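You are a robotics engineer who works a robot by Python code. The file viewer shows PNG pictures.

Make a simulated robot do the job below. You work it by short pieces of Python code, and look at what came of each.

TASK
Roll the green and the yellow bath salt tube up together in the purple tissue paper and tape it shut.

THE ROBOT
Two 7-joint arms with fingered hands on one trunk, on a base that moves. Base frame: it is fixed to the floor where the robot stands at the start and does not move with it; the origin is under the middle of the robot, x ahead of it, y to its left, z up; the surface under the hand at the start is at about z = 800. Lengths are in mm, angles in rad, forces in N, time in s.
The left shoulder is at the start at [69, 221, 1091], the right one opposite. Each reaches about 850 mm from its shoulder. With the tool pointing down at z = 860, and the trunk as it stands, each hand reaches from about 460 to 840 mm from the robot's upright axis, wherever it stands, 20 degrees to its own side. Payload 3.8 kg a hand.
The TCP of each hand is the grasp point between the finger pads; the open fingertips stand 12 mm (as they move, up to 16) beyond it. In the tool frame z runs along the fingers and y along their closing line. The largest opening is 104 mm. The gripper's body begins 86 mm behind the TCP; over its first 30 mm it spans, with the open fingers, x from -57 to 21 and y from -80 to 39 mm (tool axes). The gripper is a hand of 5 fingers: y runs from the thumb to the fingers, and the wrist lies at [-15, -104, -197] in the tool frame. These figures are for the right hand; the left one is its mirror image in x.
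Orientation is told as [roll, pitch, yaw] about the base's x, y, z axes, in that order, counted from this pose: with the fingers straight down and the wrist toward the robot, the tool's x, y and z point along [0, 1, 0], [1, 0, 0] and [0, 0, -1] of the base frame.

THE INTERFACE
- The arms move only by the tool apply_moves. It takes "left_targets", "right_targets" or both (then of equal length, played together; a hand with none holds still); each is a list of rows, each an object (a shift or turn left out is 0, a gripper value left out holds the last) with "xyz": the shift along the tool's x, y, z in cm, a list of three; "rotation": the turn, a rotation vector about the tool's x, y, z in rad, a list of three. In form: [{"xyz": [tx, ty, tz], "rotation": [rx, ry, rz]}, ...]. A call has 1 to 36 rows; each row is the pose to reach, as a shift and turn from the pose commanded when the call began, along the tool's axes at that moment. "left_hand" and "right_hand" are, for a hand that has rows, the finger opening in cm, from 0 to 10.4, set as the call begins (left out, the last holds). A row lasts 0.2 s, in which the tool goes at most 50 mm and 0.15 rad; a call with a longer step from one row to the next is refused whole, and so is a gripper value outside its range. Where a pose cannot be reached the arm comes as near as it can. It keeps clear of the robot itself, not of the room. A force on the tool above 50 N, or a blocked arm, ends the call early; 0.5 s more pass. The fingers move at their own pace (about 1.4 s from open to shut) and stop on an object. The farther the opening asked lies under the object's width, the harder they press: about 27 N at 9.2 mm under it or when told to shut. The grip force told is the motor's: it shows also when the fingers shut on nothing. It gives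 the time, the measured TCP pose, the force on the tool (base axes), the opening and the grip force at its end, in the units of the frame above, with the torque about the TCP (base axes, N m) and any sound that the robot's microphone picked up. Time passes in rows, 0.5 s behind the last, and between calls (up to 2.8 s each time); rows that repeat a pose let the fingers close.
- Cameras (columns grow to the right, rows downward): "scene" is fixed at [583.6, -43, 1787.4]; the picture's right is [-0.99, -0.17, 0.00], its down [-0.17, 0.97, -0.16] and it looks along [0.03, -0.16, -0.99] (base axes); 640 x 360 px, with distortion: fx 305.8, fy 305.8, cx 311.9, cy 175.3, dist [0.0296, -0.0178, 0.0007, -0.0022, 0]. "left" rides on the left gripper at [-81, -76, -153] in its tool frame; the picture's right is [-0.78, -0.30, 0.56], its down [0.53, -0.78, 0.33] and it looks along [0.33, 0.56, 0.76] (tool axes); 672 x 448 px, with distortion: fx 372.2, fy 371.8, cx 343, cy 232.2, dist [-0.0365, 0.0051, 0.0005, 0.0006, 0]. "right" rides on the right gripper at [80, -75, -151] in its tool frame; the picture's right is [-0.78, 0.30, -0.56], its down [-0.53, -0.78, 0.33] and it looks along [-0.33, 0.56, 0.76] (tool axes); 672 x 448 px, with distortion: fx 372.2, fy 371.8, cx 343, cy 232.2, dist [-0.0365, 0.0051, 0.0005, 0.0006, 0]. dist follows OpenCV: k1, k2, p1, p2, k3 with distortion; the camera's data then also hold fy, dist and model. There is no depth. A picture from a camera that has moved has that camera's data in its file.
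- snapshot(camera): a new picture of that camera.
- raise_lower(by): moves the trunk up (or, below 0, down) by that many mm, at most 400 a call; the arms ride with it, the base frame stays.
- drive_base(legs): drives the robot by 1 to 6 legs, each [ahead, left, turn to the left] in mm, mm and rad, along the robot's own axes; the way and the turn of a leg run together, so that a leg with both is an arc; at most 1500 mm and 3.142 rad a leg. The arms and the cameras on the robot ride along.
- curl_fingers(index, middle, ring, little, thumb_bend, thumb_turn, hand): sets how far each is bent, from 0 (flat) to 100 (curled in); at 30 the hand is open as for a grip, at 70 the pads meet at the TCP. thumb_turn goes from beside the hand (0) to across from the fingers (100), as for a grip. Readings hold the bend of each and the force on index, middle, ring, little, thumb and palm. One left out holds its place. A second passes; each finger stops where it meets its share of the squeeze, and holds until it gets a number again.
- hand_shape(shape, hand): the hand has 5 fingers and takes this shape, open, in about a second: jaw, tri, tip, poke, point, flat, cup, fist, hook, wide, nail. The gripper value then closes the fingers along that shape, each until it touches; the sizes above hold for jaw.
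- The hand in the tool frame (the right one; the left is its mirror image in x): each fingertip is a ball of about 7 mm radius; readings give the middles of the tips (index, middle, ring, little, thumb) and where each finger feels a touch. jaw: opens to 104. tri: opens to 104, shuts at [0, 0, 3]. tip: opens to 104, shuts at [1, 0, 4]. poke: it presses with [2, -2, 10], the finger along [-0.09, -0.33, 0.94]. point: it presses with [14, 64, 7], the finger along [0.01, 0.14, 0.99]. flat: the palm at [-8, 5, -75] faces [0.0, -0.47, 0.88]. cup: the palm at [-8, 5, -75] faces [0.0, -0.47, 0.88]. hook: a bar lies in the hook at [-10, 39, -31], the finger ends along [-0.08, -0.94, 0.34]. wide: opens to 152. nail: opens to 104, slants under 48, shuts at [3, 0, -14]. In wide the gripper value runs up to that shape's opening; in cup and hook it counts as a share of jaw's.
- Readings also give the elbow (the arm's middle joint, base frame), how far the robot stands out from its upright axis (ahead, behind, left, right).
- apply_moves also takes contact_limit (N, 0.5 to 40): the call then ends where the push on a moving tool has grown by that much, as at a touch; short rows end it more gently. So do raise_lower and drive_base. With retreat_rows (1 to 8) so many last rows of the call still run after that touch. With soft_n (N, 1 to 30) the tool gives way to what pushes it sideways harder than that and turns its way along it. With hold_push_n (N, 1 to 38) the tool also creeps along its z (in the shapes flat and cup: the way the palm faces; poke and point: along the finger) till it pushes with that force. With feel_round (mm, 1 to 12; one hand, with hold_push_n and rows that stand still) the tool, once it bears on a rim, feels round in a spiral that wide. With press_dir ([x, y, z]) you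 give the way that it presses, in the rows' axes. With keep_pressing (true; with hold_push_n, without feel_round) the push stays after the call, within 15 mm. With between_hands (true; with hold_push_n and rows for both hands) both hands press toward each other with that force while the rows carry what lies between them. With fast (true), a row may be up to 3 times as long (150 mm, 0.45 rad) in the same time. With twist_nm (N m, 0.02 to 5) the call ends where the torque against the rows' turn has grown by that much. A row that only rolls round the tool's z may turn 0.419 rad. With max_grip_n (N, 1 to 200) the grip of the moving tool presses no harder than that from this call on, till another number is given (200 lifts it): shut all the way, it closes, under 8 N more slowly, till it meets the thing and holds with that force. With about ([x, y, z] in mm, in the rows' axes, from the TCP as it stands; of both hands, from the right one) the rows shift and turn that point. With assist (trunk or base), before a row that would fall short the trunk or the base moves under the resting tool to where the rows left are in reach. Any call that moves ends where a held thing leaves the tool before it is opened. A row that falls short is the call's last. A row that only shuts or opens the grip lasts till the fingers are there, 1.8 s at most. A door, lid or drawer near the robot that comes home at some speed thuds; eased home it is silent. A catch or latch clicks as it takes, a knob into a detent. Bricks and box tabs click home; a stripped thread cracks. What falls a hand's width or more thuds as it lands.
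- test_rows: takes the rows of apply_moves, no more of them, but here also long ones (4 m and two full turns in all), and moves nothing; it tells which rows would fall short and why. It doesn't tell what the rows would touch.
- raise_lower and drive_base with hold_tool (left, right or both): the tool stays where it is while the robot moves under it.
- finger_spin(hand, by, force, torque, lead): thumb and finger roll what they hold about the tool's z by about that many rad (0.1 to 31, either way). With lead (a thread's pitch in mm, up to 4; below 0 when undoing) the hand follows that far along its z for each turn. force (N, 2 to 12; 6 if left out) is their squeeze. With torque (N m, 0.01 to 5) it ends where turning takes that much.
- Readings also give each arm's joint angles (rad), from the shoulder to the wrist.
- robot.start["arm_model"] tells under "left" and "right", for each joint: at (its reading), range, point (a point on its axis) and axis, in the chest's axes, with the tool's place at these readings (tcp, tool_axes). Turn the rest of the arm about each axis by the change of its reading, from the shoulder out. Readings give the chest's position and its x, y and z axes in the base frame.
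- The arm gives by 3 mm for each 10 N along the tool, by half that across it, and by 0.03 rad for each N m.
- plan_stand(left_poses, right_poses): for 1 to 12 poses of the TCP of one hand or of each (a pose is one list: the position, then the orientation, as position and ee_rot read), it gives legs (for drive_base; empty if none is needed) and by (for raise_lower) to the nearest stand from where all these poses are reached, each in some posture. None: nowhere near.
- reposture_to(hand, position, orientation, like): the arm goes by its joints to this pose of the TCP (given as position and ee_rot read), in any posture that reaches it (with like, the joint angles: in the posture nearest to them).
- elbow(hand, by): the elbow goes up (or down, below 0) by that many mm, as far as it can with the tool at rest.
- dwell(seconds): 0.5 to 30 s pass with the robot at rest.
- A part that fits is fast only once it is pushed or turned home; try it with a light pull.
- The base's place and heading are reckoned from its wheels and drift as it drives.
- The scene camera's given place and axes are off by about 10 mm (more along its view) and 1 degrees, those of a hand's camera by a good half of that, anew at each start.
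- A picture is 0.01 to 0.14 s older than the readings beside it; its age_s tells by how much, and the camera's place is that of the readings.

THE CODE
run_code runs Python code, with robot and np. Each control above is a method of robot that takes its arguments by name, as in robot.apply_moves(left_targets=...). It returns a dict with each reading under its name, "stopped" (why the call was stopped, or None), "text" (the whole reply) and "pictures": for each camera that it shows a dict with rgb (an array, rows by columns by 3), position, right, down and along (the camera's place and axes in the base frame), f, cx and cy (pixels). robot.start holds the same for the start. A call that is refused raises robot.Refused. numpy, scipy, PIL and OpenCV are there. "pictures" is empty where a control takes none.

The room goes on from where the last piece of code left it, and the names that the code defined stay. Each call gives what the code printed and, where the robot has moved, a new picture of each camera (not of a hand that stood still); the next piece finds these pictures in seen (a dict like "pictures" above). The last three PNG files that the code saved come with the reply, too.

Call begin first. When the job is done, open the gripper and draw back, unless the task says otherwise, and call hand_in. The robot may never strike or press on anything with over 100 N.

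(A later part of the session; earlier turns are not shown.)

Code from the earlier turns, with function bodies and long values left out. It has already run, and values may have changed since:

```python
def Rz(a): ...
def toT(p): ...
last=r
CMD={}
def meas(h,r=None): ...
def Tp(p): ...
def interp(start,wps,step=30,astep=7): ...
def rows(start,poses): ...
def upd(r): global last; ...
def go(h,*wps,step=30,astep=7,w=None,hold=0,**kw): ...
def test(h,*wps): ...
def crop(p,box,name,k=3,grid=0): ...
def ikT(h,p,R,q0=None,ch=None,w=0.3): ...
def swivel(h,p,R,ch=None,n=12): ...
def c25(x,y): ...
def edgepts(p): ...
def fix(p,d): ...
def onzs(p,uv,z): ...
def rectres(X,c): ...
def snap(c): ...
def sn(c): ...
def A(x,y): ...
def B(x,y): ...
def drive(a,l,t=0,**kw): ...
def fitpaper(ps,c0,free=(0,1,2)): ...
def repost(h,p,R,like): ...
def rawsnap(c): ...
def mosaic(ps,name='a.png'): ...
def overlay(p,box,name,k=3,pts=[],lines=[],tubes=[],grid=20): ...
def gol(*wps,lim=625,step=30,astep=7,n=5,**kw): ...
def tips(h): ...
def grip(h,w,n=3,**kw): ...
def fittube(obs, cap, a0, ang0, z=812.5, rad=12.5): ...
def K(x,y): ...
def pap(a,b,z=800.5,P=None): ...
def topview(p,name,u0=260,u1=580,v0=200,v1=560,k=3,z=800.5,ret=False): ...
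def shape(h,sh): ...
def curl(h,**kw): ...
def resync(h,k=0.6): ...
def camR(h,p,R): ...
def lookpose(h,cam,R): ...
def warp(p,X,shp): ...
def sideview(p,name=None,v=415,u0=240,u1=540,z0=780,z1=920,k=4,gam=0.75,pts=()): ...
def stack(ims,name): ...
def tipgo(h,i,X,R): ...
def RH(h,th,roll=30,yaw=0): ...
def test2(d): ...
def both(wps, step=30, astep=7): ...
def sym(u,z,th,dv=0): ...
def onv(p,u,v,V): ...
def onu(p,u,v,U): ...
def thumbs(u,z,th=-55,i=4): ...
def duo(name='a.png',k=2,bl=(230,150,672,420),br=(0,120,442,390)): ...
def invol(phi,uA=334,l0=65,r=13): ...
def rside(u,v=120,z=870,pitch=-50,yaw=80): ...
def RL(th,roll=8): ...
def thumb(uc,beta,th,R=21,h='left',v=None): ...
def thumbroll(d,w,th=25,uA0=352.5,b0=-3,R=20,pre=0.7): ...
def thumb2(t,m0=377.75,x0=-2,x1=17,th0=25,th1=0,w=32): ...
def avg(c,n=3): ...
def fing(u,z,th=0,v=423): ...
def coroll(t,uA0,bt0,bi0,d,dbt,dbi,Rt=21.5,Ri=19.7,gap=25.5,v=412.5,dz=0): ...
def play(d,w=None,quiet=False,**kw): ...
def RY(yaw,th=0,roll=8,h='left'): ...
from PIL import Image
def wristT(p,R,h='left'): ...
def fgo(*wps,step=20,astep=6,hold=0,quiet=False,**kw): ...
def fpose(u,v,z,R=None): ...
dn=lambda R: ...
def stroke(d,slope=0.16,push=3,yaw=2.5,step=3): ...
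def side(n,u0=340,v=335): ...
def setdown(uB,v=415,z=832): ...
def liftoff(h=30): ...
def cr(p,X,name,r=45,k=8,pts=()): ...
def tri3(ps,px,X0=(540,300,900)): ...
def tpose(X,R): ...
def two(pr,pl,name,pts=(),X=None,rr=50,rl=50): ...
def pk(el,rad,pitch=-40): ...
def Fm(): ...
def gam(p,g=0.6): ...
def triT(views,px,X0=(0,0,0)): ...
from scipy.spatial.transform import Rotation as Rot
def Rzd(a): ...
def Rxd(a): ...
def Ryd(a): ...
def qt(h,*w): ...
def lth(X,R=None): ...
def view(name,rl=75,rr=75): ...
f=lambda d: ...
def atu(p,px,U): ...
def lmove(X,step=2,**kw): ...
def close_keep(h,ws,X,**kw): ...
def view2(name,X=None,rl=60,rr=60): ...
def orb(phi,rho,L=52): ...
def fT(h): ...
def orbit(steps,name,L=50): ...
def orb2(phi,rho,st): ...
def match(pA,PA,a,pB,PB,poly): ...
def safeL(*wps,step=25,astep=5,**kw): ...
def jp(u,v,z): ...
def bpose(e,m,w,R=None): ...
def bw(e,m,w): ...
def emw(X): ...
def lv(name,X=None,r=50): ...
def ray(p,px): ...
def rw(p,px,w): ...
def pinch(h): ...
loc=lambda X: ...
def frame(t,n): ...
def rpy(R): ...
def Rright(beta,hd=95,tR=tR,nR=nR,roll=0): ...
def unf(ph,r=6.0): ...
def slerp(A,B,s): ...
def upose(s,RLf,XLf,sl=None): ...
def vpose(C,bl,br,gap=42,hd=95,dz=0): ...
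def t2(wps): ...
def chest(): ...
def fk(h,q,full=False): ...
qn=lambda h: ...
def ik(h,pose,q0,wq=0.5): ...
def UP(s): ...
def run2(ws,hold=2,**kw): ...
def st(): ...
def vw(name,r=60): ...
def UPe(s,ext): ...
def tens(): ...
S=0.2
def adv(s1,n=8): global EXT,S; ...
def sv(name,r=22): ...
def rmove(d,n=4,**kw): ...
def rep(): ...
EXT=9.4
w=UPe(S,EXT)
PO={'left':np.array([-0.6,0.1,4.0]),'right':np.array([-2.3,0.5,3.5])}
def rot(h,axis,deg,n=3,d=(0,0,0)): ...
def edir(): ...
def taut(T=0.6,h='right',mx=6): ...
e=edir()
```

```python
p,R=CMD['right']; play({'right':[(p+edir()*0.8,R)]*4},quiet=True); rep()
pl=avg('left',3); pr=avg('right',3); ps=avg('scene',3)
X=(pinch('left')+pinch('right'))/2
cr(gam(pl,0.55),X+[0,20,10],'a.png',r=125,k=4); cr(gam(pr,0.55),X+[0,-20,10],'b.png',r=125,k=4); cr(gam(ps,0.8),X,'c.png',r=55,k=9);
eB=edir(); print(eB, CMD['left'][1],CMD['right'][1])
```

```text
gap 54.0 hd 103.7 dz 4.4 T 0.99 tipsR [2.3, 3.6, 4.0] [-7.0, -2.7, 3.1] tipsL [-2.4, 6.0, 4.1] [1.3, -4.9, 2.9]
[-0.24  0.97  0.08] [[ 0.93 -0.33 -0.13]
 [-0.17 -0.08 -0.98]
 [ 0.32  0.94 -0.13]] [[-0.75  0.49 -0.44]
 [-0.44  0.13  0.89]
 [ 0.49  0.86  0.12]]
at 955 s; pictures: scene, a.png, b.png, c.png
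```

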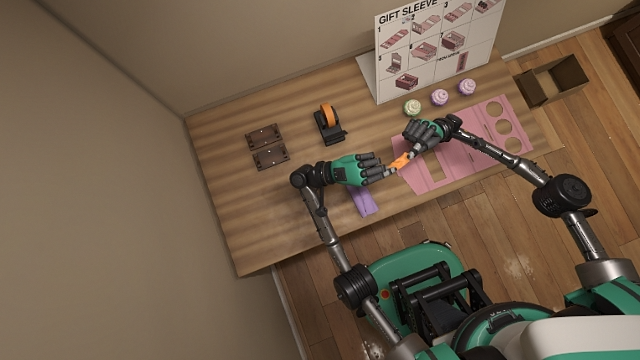

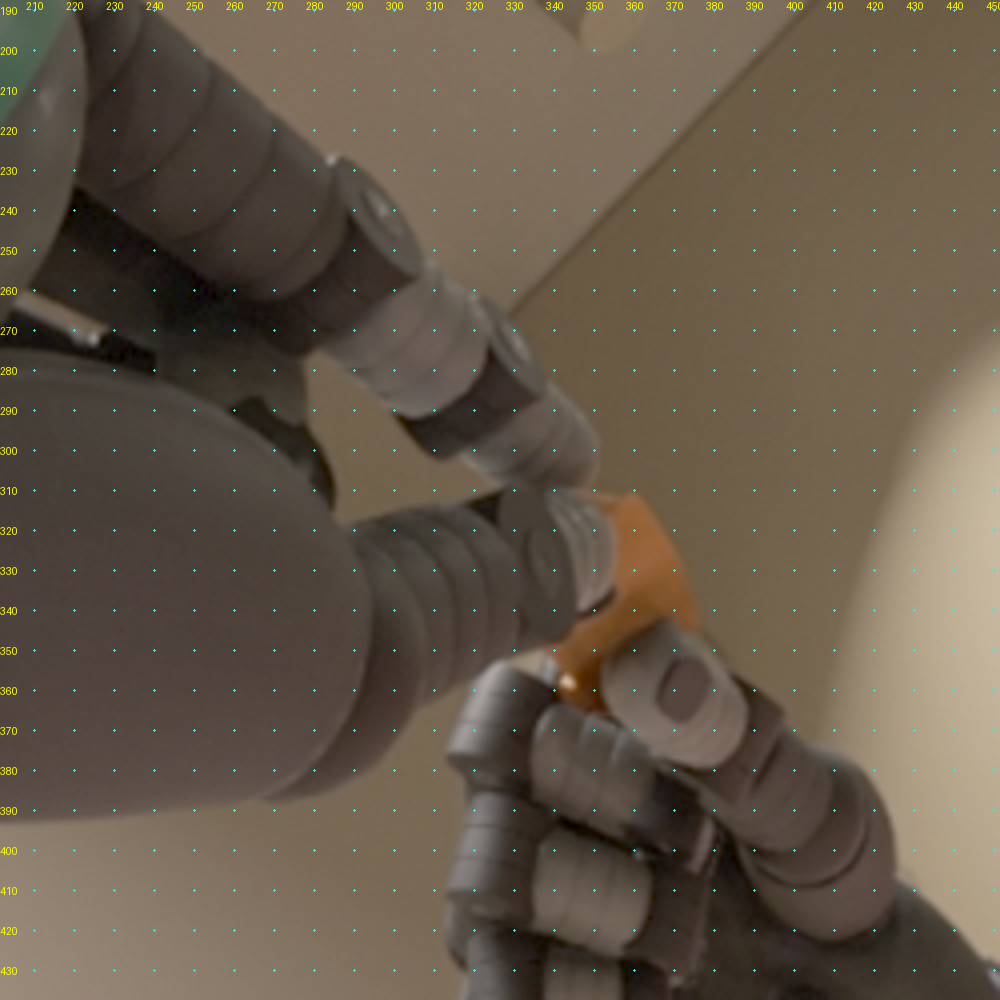

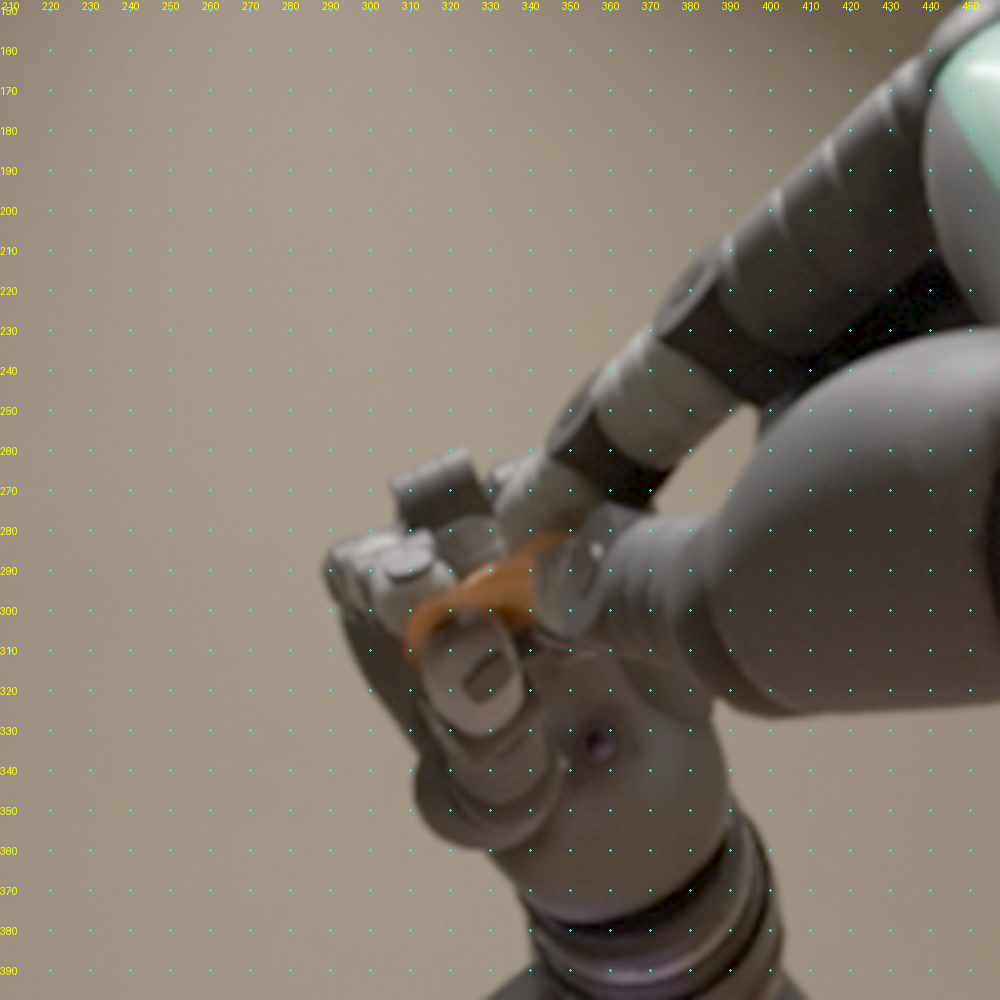

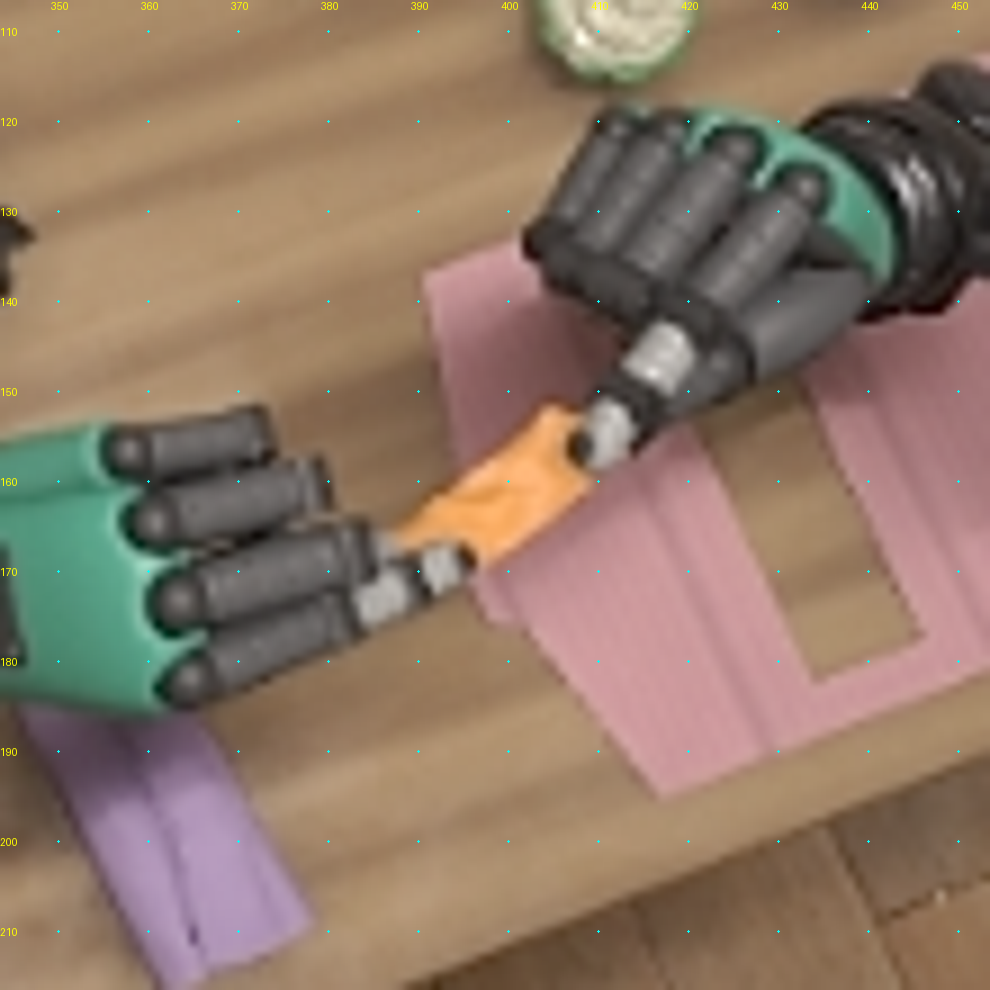

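```python
CH=chest()
def bframe(hd,slope=0):
    h=np.radians(hd);s=np.radians(slope)
    e=np.array([np.cos(h)*np.cos(s),np.sin(h)*np.cos(s),np.sin(s)]); return frame(e,[0,0,1])   # columns e,m,e x m (= +w, far side)
Bn=frame(eB,[0,0,1]); print(Bn)
REL={h:Bn.T@CMD[h][1] for h in ('left','right')}
XC={h:CMD[h][0]+CMD[h][1]@PO[h] for h in REL}
print('cmd pinch',XC,'cmd gap',np.linalg.norm(XC['left']-XC['right']),'meas',pinch('left'),pinch('right'))
GAP=np.linalg.norm(XC['left']-XC['right'])
def vp(C,bl,br,gap=None,hd=97,slope=0,rl=0,rr=0):
    gap=GAP if gap is None else gap
    B=bframe(hd,slope); e=B[:,0]; w=B[:,2]; out={}
    for h,b,sg,r in (('left',bl,1,rl),('right',br,-1,rr)):
        R=Rot.from_rotvec(w*np.radians(b)*sg).as_matrix()@Rot.from_rotvec(e*np.radians(r)).as_matrix()@B@REL[h]
        out[h]=(np.array(C,float)+e*gap/2*sg-R@PO[h],R)
    return out
ql,qr=qn('left'),qn('right')
for C,b,hd,rl in [((404,226,1072),20,103,5),((404,240,1000),40,100,8),((402,300,900),55,97,8),((402,300,835),55,97,8),((402,300,835),65,95,8)]:
    w=vp(C,b,b,hd=hd,rl=rl); ql,el=ik('left',w['left'],ql); qr,er=ik('right',w['right'],qr)
    a=fk('left',ql,True)[2];bb=fk('right',qr,True)[2]
    print(b,w['left'][1][:,2],w['right'][1][:,2]); print('  L',ql,round(el,1),a[3].round(),a[5].round(),camR('left',*w['left']).round(),'\n  R',qr,round(er,1),bb[3].round(),bb[5].round(),camR('right',*w['right']).round())
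print(t2([vp((404,226,1072),20,20,hd=103,rl=5),vp((404,240,1000),40,40,hd=100,rl=8),vp((402,300,900),55,55,rl=8),vp((402,300,835),55,55,rl=8),vp((402,300,835),65,65,hd=95,rl=8)]))
```

```text
[[-0.24  0.02  0.97]
 [ 0.97 -0.08  0.24]
 [ 0.08  1.    0.  ]]
cmd pinch {'left': array([ 397.09,  250.12, 1074.6 ]), 'right': array([ 411.63,  196.88, 1069.47])} cmd gap 55.43012631580761 meas [ 397.93  250.53 1072.8 ] [ 410.65  198.28 1068.45]
20 [-0.16 -0.93 -0.34] [-0.42  0.86 -0.3 ]
  L [ 1.13  0.31 -0.1   1.07  2.26 -1.73 -1.22] 0.0 [154. 443. 941.] [ 466.  468. 1044.] [ 360.  437. 1044.] 
  R [ 1.56  0.44 -1.33  1.1   0.01  1.06  2.08] 0.0 [ 177. -185. 1036.] [ 462.  -20. 1042.] [ 378.   14. 1104.]
40 [-0.24 -0.76 -0.6 ] [-0.35  0.72 -0.6 ]
  L [ 1.15  0.33 -0.13  0.99  2.   -1.87 -1.14] 0.0 [157. 448. 949.] [ 473.  479. 1036.] [ 367.  450. 1038.] 
  R [ 1.59  0.46 -1.37  1.18 -0.37  0.94  2.26] 0.0 [ 176. -190. 1041.] [ 449.   -5. 1049.] [ 363.   51. 1089.]
55 [-0.3  -0.57 -0.76] [-0.29  0.56 -0.78]
  L [ 1.24  0.44 -0.36  0.71  1.9  -2.01 -1.38] 0.0 [160. 471. 973.] [485. 519. 986.] [378. 496. 985.] 
  R [ 1.55  0.31 -1.45  1.15 -0.71  0.78  2.42] 0.0 [ 187. -147. 1026.] [ 431.   73. 1005.] [ 348.  141. 1025.]
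55 [-0.3  -0.57 -0.76] [-0.29  0.56 -0.78]
  L [ 1.26  0.38 -0.4   0.47  1.8  -2.01 -1.61] 0.0 [167. 455. 974.] [485. 519. 921.] [378. 496. 920.] 
  R [ 1.46  0.27 -1.48  1.05 -0.65  0.77  2.25] 0.0 [ 182. -134.  998.] [431.  73. 940.] [348. 141. 960.]
65 [-0.33 -0.42 -0.84] [-0.26  0.43 -0.87]
  L [ 1.27  0.37 -0.42  0.55  1.68 -2.01 -1.52] 0.0 [170. 452. 978.] [494. 499. 951.] [386. 480. 948.] 
  R [ 1.52  0.27 -1.5   1.14 -0.94  0.75  2.55] 0.0 [ 187. -134. 1015.] [421.  93. 973.] [340. 167. 980.]
every row is in reach
left fingertips at the last pose, as now bent (base frame): [[482.0, -174.0, 837.0], [524.0, -186.0, 882.0], [534.0, -201.0, 883.0], [540.0, -212.0, 884.0], [493.0, -173.0, 832.0]]
right fingertips at the last pose, as now bent (base frame): [[445.0, -201.0, 837.0], [427.0, -239.0, 884.0], [426.0, -256.0, 882.0], [425.0, -269.0, 882.0], [440.0, -210.0, 832.0]]
at 955 s; pictures: scene
```

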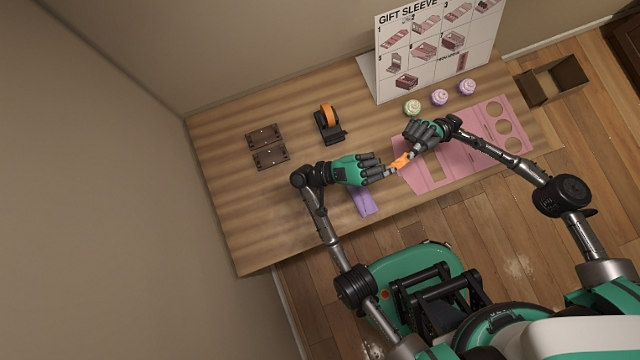

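```python
CH0=chest(); print(CH0)
bx=last['robot x, y, heading']; B0=toT(np.array([bx[0],bx[1],0])); print(B0,np.degrees(bx[2])+59)
for du,dv,dth,dz in [(0,0,0,0),(60,0,0,0),(0,60,0,0),(0,0,-10,0),(50,40,0,0),(50,40,-8,0),(0,0,0,-60),(60,60,0,-40)]:
    Q=Rz(dth); CH=(B0+Q@(CH0[0]-B0)+[du,dv,dz],Q@CH0[1])
    ql,qr=qn('left'),qn('right')
    for C,b,hd,rl in [((404,240,1000),40,100,8),((402,300,835),55,97,8)]:
        w=vp(C,b,b,hd=hd,rl=rl); ql,el=ik('left',w['left'],ql); qr,er=ik('right',w['right'],qr)
    print((du,dv,dth,dz),'L',ql,fk('left',ql,True)[2][3].round(),'R',qr)
CH=CH0
for px in [(395,250),(425,241),(447,246),(362,275),(408,262),(440,262)]:
    C,d=ray(ps,px); print(px,[ (C+d*(z-C[2])/d[2]).round() for z in (150,300,500)])
Image.fromarray(gam(ps,0.7)['rgb']).crop((220,170,560,360)).resize((1360,760),Image.BICUBIC).save('a.png')
```

```text
(array([-128.18,  139.66, 1096.3 ]), array([[ 0.98,  0.01,  0.21],
       [-0.01,  1.  , -0.  ],
       [-0.21,  0.  ,  0.98]]))
[-160.81  140.49    0.  ] -1.0459769297102781
(0, 0, 0, 0) L [ 1.26  0.38 -0.4   0.47  1.8  -2.01 -1.61] [167. 455. 974.] R [ 1.45  0.27 -1.48  1.05 -0.65  0.77  2.25]
(60, 0, 0, 0) L [ 0.86  0.43 -0.11  1.09  1.8  -2.01 -1.33] [160. 477. 894.] R [ 1.43  0.43 -1.51  1.41 -0.77  0.6   2.4 ]
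(0, 60, 0, 0) L [ 1.13  0.27 -0.2   0.69  1.65 -1.95 -1.47] [158. 488. 941.] R [ 1.44  0.42 -1.45  1.15 -0.64  0.83  2.22]
(0, 0, -10, 0) L [ 0.93  0.59 -0.1   0.87  1.85 -2.01 -1.44] [160. 468. 924.] R [ 1.47 -0.1  -1.49  0.67 -0.61  0.94  2.15]
(50, 40, 0, 0) L [ 0.88  0.37 -0.15  1.09  1.77 -1.95 -1.31] [158. 498. 891.] R [ 1.41  0.51 -1.48  1.42 -0.73  0.67  2.34]
(50, 40, -8, 0) L [ 0.7   0.48  0.04  1.26  1.82 -1.95 -1.25] [160. 500. 874.] R [ 1.44  0.28 -1.5   1.23 -0.7   0.75  2.29]
(0, 0, 0, -60) L [ 1.24  0.43 -0.36  0.7   1.89 -2.01 -1.4 ] [160. 470. 912.] R [ 1.54  0.31 -1.45  1.15 -0.71  0.78  2.41]
(60, 60, 0, -40) L [ 0.86  0.37 -0.15  1.26  1.82 -1.91 -1.15] [164. 519. 848.] R [ 1.45  0.61 -1.44  1.55 -0.78  0.69  2.46]
(395, 250) [array([ 70., 120., 150.]), array([ 94., 153., 300.]), array([127., 196., 500.])]
(425, 241) [array([ 55., -45., 150.]), array([ 81.,   2., 300.]), array([115.,  66., 500.])]
(447, 246) [array([ -10., -141.,  150.]), array([ 22., -85., 300.]), array([ 64., -10., 500.])]
(362, 275) [array([ 17., 330., 150.]), array([ 46., 343., 300.]), array([ 85., 361., 500.])]
(408, 262) [array([-10.,  82., 150.]), array([ 22., 118., 300.]), array([ 64., 166., 500.])]
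(440, 262) [array([-70., -72., 150.]), array([-33., -22., 300.]), array([ 17.,  44., 500.])]
at 955 s; pictures: a.png
```

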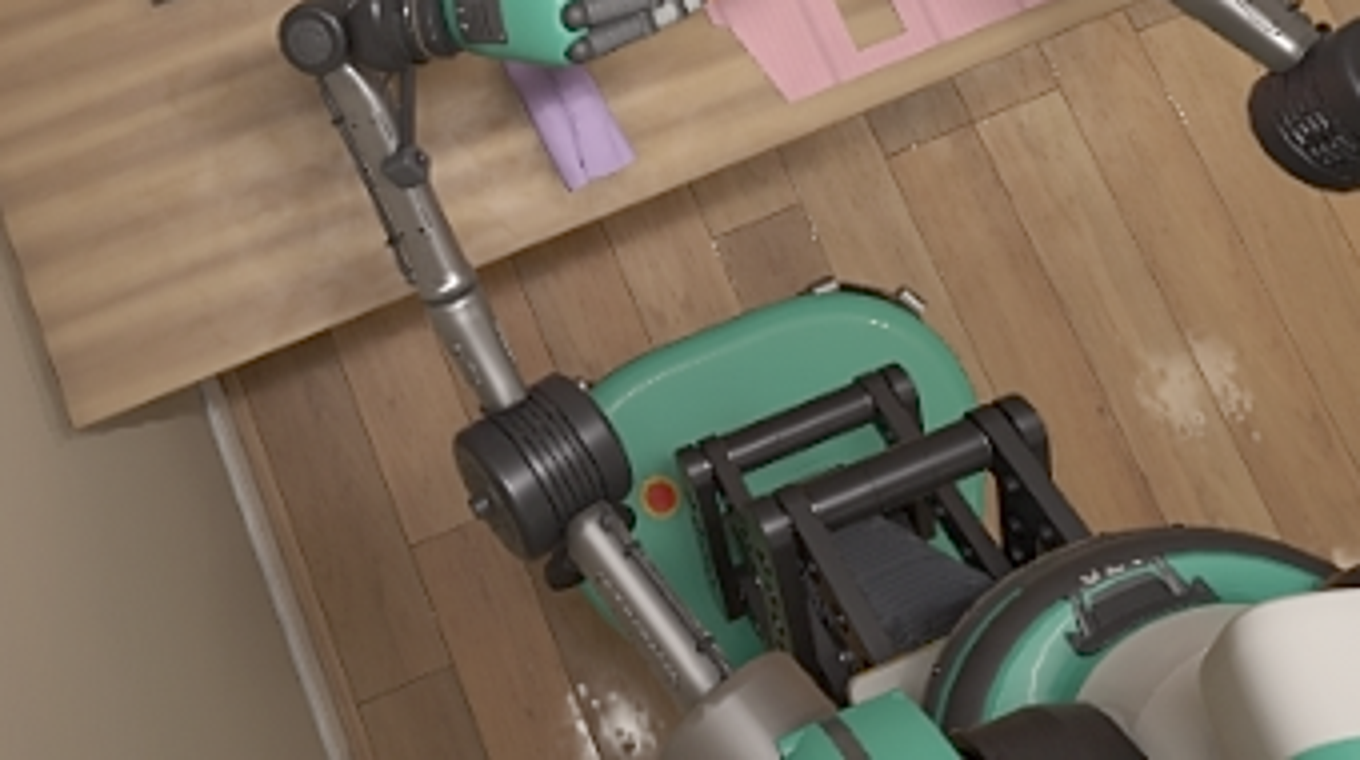

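```python
p,R=CMD['right']; play({'right':[(p+edir()*1.5,R)]*3},quiet=True); rep()
c_before={h:CMD[h] for h in ('left','right')}; m_before={h:meas(h) for h in ('left','right')}
drive(70,40)
for h in ('left','right'): print(h,CMD[h][0]-c_before[h][0],meas(h)[0]-m_before[h][0])
grip2=lambda n=4: play({h:[CMD[h]]*n for h in ('left','right')},quiet=True)
grip2(); rep(); st(); sv('a.png');
```

```text
gap 53.7 hd 105.9 dz 3.8 T 0.16 tipsR [2.3, 3.6, 4.0] [-7.0, -2.7, 3.1] tipsL [-2.4, 6.0, 4.1] [1.3, -4.9, 2.9]
t 957.2 stopped: None | base [104.0, 169.6, -1.043] chest [121.9, 142.3, 1096.1]
  left T [ 468.46  290.17 1074.7 ] rpy [  68.01  -70.24 -166.7 ] F [ 0.29 -0.29  1.3 ] w 0.0 gf 5.0 ff [0.0, 0.0, 0.0, 0.0, 0.0, 0.0] elb [220.12 466.92 932.8 ] q [1.103, 0.265, -0.106, 0.99, 2.421, -1.758, -1.473]
  right T [ 480.5   231.37 1069.7 ] rpy [103.36 -59.64  14.82] F [ 0.24  0.79 -0.4 ] w 0.4 gf 4.4 ff [0.0, 0.1, 0.0, 0.1, 0.0, 0.0] elb [ 245.62 -114.1   996.4 ] q [1.424, 0.325, -1.351, 0.97, 0.431, 1.227, 1.805]
[683.0, 362.0, 376.0, 361.0] [-91.81 176.5    0.  ] -0.7594980321448617
left [70.25 36.21 -0.5 ] [69.31 35.94  1.7 ]
right [69.65 37.23 -0.18] [68.26 36.33  0.2 ]
gap 53.8 hd 105.4 dz 6.0 T -0.09 tipsR [2.3, 3.6, 4.0] [-7.0, -2.7, 3.1] tipsL [-2.4, 6.0, 4.1] [1.3, -4.9, 2.9]
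stopped None gap 53.8 fL [0.  0.1 0.3] fR [-0.1 -0.1  0.1]
 L [ 1.1   0.27 -0.1   0.99  2.42 -1.76 -1.47] [223. 469. 934.] [-2.4, 6.0, 4.1] [1.3, -4.9, 2.9]
 R [ 1.42  0.33 -1.35  0.97  0.43  1.23  1.8 ] [2.3, 3.6, 4.0] [-7.0, -2.7, 3.1]
at 959 s; pictures: scene, right, left, a.png
```

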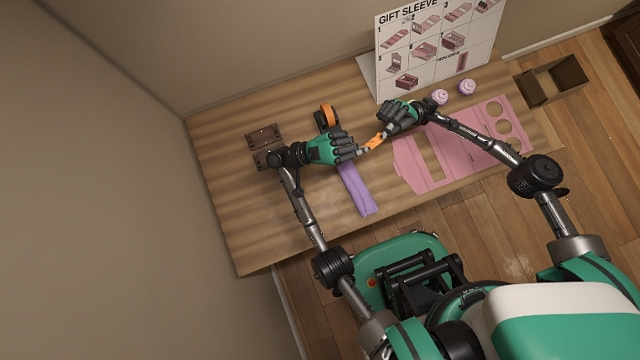

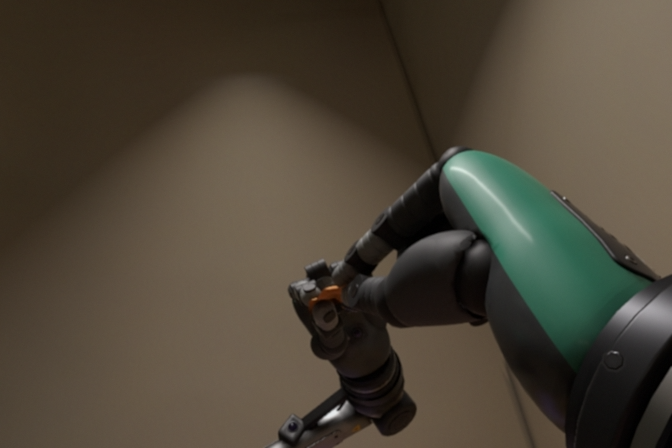

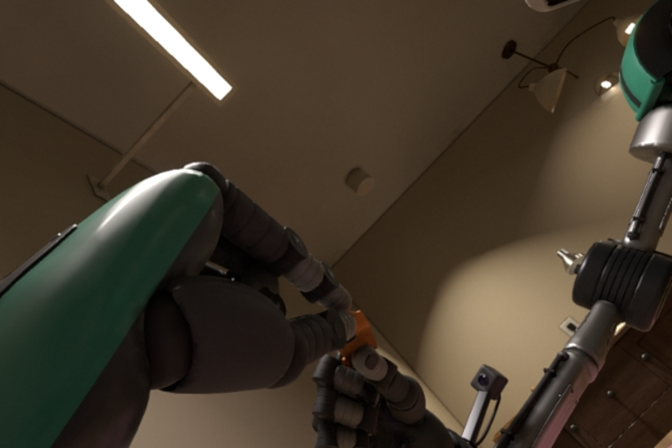

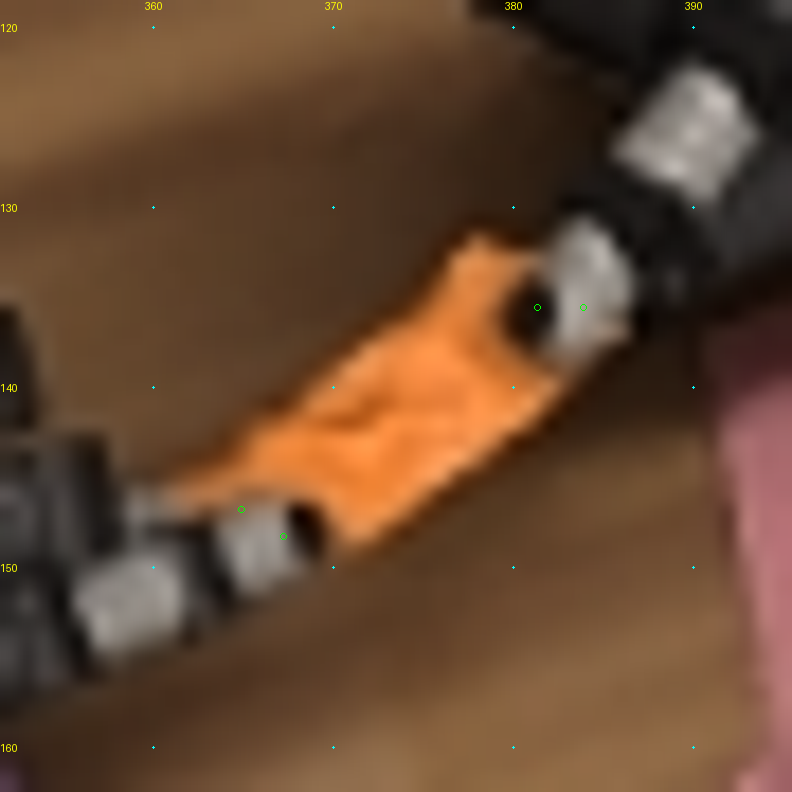

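```python
CH=chest()
ps=avg('scene',4); topview(gam(ps,0.9),'a.png',290,520,220,380,5,830)
XC={h:CMD[h][0]+CMD[h][1]@PO[h] for h in REL}
dC=XC['left']-XC['right']; GAP=np.linalg.norm(dC); print(XC,GAP)
Bn=frame(dC,[0,0,1]); REL={h:Bn.T@CMD[h][1] for h in REL}
hd0=np.degrees(np.arctan2(dC[1],dC[0])); sl0=np.degrees(np.arcsin(dC[2]/GAP)); C0=(XC['left']+XC['right'])/2; print(hd0,sl0,C0)
for rl in (8,14,20):
    ql,qr=qn('left'),qn('right')
    for C,b,hd in [((404,280,1000),40,100),((402,300,835),55,97)]:
        w=vp(C,b,b,hd=hd,rl=rl); ql,el=ik('left',w['left'],ql); qr,er=ik('right',w['right'],qr)
    print(rl,'L',ql,fk('left',ql,True)[2][3].round(),w['left'][1][:,1],w['left'][1][:,2],'R',qr,w['right'][1][:,1],w['right'][1][:,2])
```

```text
{'left': array([ 467.35,  286.33, 1074.1 ]), 'right': array([ 480.93,  235.56, 1069.41])} 52.761291795085974
104.97326424436464 5.100312264053821 [ 474.14  260.94 1071.75]
8 L [ 0.8   0.38 -0.12  1.19  1.8  -1.95 -1.26] [162. 500. 878.] [-0.11 -0.76  0.64] [-0.31 -0.58 -0.75] R [ 1.42  0.56 -1.51  1.53 -0.78  0.59  2.4 ] [0.41 0.8  0.43] [-0.27  0.56 -0.79]
14 L [ 0.75  0.39 -0.09  1.24  1.82 -1.89 -1.18] [150. 505. 871.] [-0.01 -0.76  0.64] [-0.31 -0.61 -0.73] R [ 1.42  0.56 -1.51  1.53 -0.78  0.59  2.4 ] [0.41 0.8  0.43] [-0.27  0.56 -0.79]
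20 L [ 0.7   0.4  -0.06  1.29  1.83 -1.82 -1.11] [137. 509. 864.] [ 0.1  -0.76  0.65] [-0.3  -0.64 -0.71] R [ 1.42  0.56 -1.51  1.53 -0.78  0.59  2.4 ] [0.41 0.8  0.43] [-0.27  0.56 -0.79]
at 959 s; pictures: a.png
```

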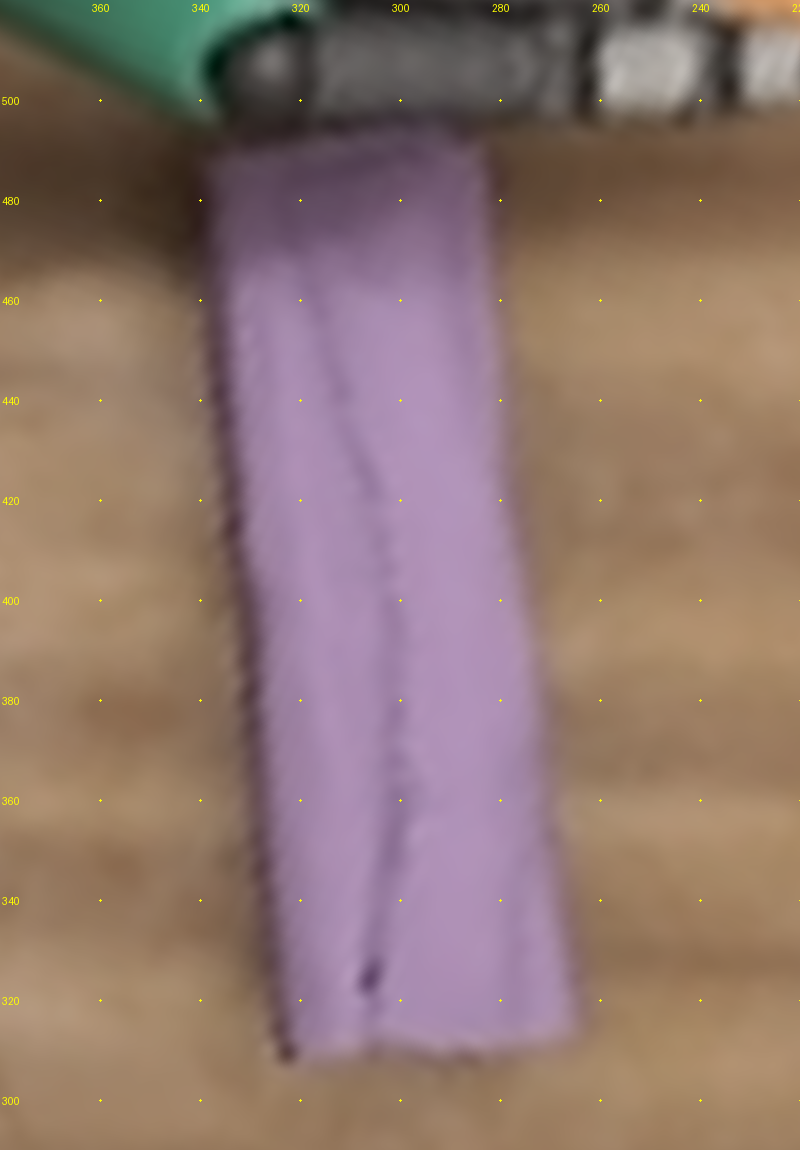

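```python
PS=dict(C=C0.copy(),bl=0.,br=0.,gap=GAP,hd=hd0,slope=sl0,rl=0.,rr=0.)
def gop(n=None,hold=3,step=7,astep=2.5,kw={},**new):
    global PS
    tgt={**PS,**{k:(np.array(v,float) if k=='C' else float(v)) for k,v in new.items()}}
    if n is None:
        n=int(max(np.linalg.norm(tgt['C']-PS['C'])/step,max(abs(tgt[k]-PS[k]) for k in ('bl','br','hd','slope','rl','rr'))/astep,1)+0.999)
    ws=[vp(**{k:PS[k]+(tgt[k]-PS[k])*i/n for k in PS}) for i in range(1,n+1)]
    if n>3:
        t=t2(ws[:36]); assert 'every row' in t,t
    r=play({h:[w[h] for w in ws]+[ws[-1][h]]*hold for h in ws[0]},quiet=True,**kw)
    PS=tgt; return r
def tautp(T=0.5,mx=5):
    for i in range(mx):
        t=tens()
        if t<T-0.3: gop(gap=PS['gap']+0.8)
        elif t>T+0.5: gop(gap=PS['gap']-0.8)
        else: break
    print('cmd gap',round(PS['gap'],1),end=' '); rep()
gop(C=(425,280,1040),bl=25,br=25,hd=101,slope=2,rl=6,gap=GAP-0.3); st(); tautp(); sv('a.png'); pl,pr=vw('b.png',50)
```

```text
stopped None gap 53.1 fL [ 0.5 -0.6  0.2] fR [-0.3  0.9 -0.1]
 L [ 0.97  0.45 -0.15  1.29  2.35 -1.71 -1.15] [187. 516. 916.] [-1.5, 6.6, 4.9] [1.3, -4.9, 2.9]
 R [ 1.63  0.6  -1.54  1.45  0.19  0.82  1.88] [2.3, 3.6, 4.0] [-7.0, -2.7, 3.1]
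cmd gap 52.5 gap 53.1 hd 101.1 dz 3.4 T 0.8 tipsR [2.3, 3.6, 4.0] [-7.0, -2.7, 3.1] tipsL [-1.5, 6.6, 4.9] [1.3, -4.9, 2.9]
at 961 s; pictures: scene, right, left, a.png, b.png
```

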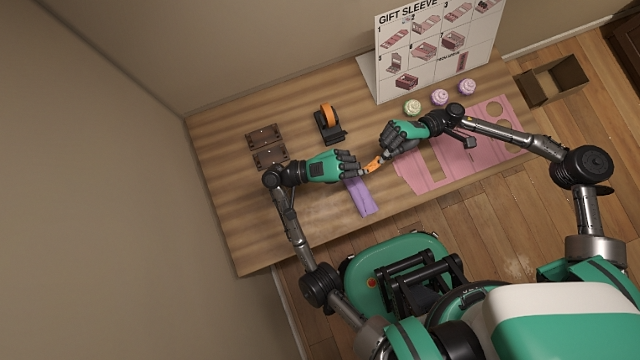

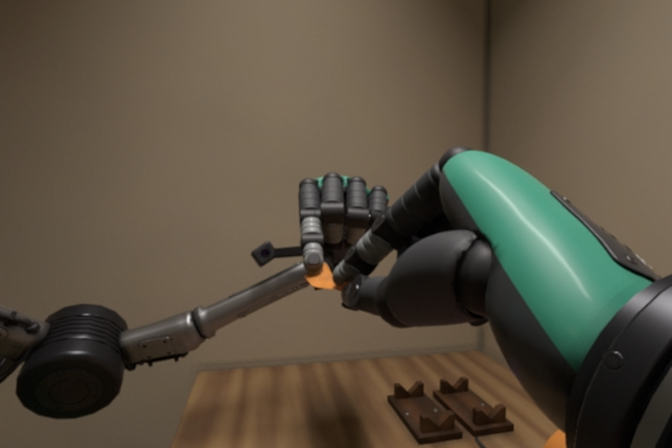

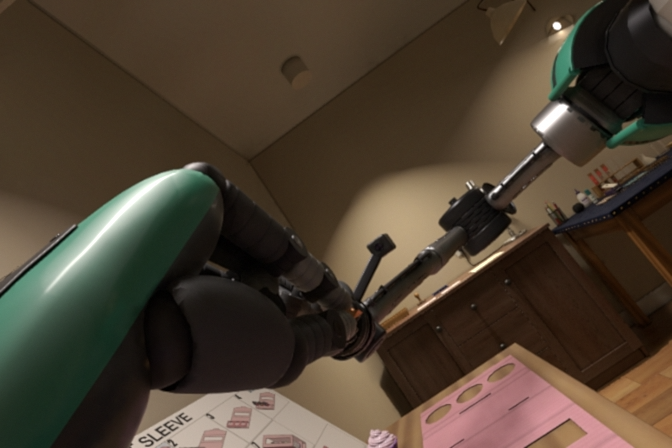

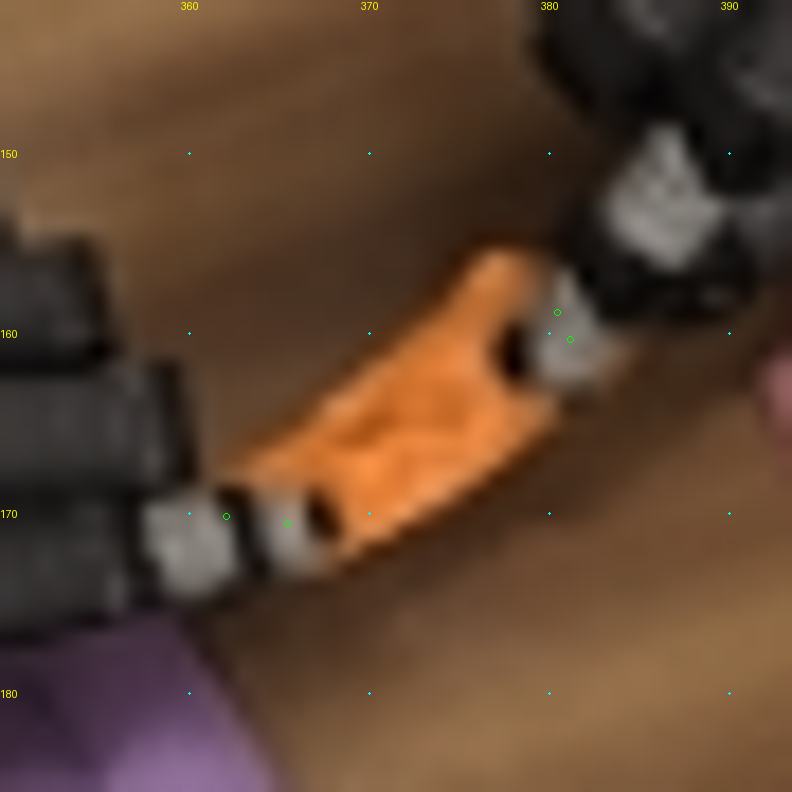

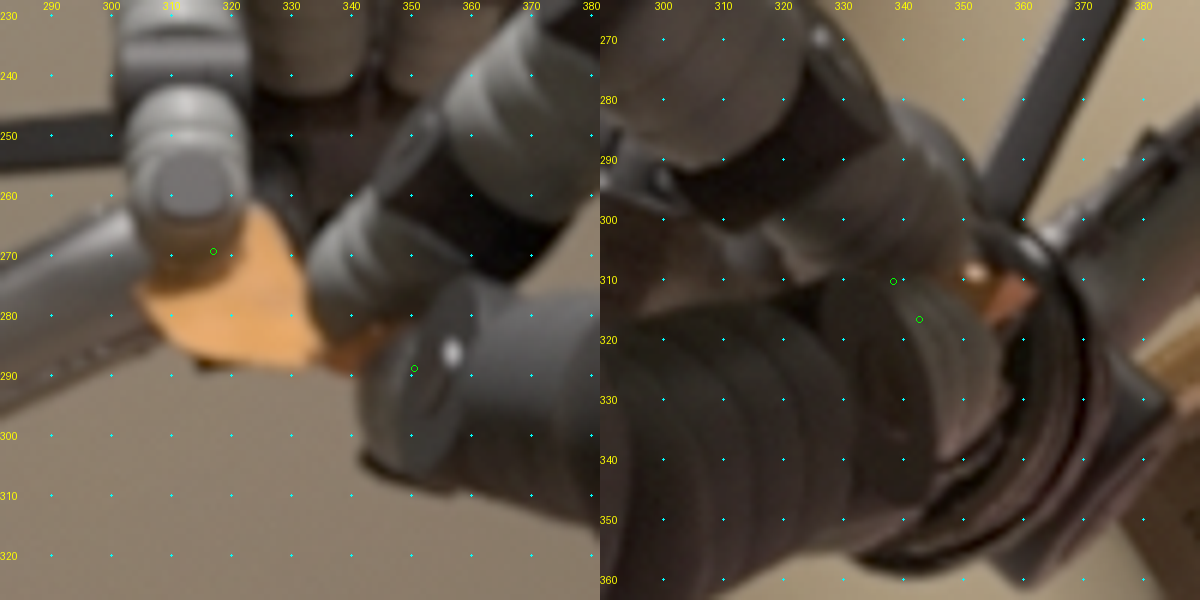

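```python
gop(C=(404,300,940),bl=45,br=45,hd=97,slope=0,rl=16,gap=PS['gap']-1.5); st(); tautp(); sv('a.png'); pl,pr=vw('b.png',50)
```

```text
stopped None gap 50.3 fL [ 0.1 -0.9 -0. ] fR [-0.6  0.7 -0.2]
 L [ 0.83  0.58 -0.24  1.35  2.23 -1.71 -1.07] [154. 548. 902.] [-1.3, 7.4, 5.4] [1.3, -4.9, 2.9]
 R [ 1.79  0.6  -1.8   1.61 -0.03  0.54  2.  ] [2.3, 3.6, 4.0] [-7.0, -2.7, 3.1]
cmd gap 51.0 gap 50.3 hd 95.5 dz -0.6 T 0.83 tipsR [2.3, 3.6, 4.0] [-7.0, -2.7, 3.1] tipsL [-1.3, 7.4, 5.4] [1.3, -4.9, 2.9]
at 966 s; pictures: scene, right, left, a.png, b.png
```

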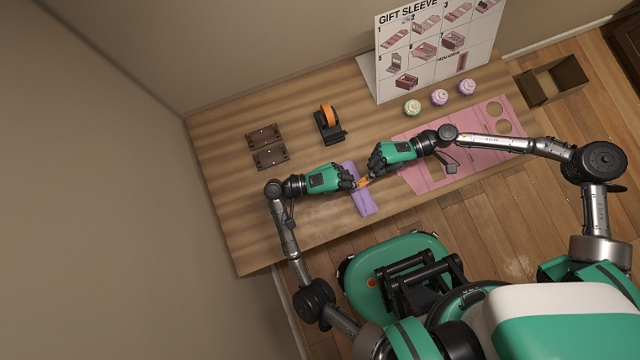

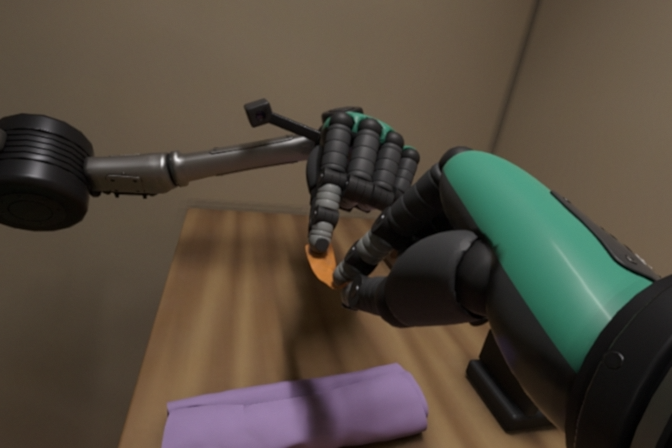

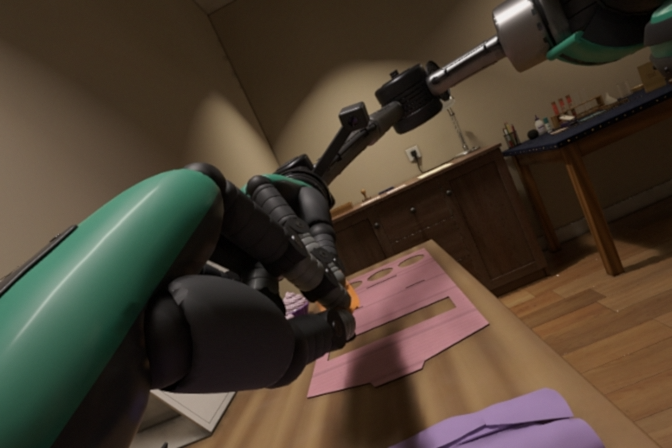

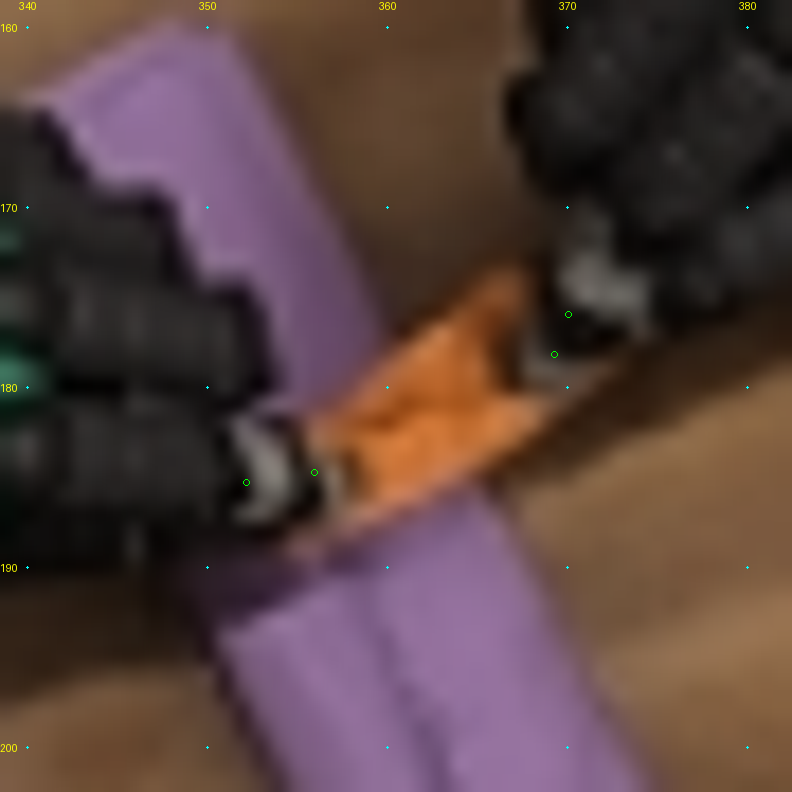

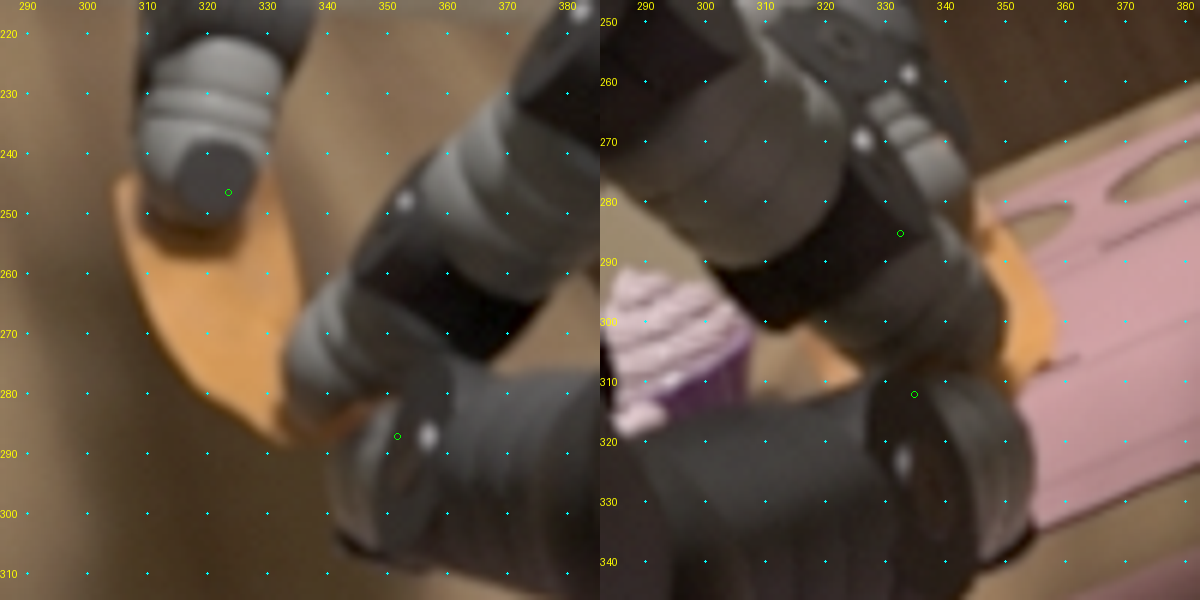

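```python
gop(C=(402,302,868),bl=55,br=58,hd=96,gap=PS['gap']-1.5,rl=16); st(); tautp(0.4); print(last['stands out'])
pl=avg('left',3);pr=avg('right',3);ps=avg('scene',3)
X=np.array([402,301,840.])
def roll_pts(vc=300,u=402,hd=5.5):
    a=np.array([np.cos(np.radians(hd)),np.sin(np.radians(hd)),0]); b=np.array([-a[1],a[0],0]); P=[]
    for du in (-40,0,40):
        c=np.array([u,vc,815.5])+a*du
        P.append(c+[0,0,15.5])
        for sg in (1,-1):
            for th in (0,45,90): P.append(c+b*sg*(13+15.5*np.sin(np.radians(th)))+[0,0,15.5*np.cos(np.radians(th))])
    return P
PTS=roll_pts()+list(tips('left')[[0,4]])+list(tips('right')[[0,4]])
cr(gam(pr,0.7),X,'a.png',r=100,k=5,pts=PTS); cr(gam(pl,0.7),X,'b.png',r=100,k=5,pts=PTS); cr(gam(ps,0.9),X,'c.png',r=30,k=14,pts=PTS);
print(tips('left')[[0,4]],tips('right')[[0,4]])
```

```text
stopped None gap 49.0 fL [ 0.2 -0.6  0.4] fR [-0.5  0.4  0. ]
 L [ 0.82  0.58 -0.32  1.29  2.08 -1.74 -1.15] [151. 548. 901.] [-1.3, 7.4, 5.4] [1.3, -4.9, 2.9]
 R [ 1.88  0.5  -1.99  1.6  -0.13  0.42  2.08] [2.3, 3.6, 4.0] [-7.0, -2.7, 3.1]
cmd gap 49.5 gap 49.0 hd 95.6 dz -0.3 T 0.53 tipsR [2.3, 3.6, 4.0] [-7.0, -2.7, 3.1] tipsL [-1.3, 7.4, 5.4] [1.3, -4.9, 2.9]
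[612.0, 362.0, 442.0, 415.0]
[[399.39 321.61 870.94]
 [402.43 332.02 864.11]] [[402.85 282.04 870.64]
 [408.52 274.14 864.94]]
at 973 s; pictures: scene, right, left, a.png, b.png, c.png
```

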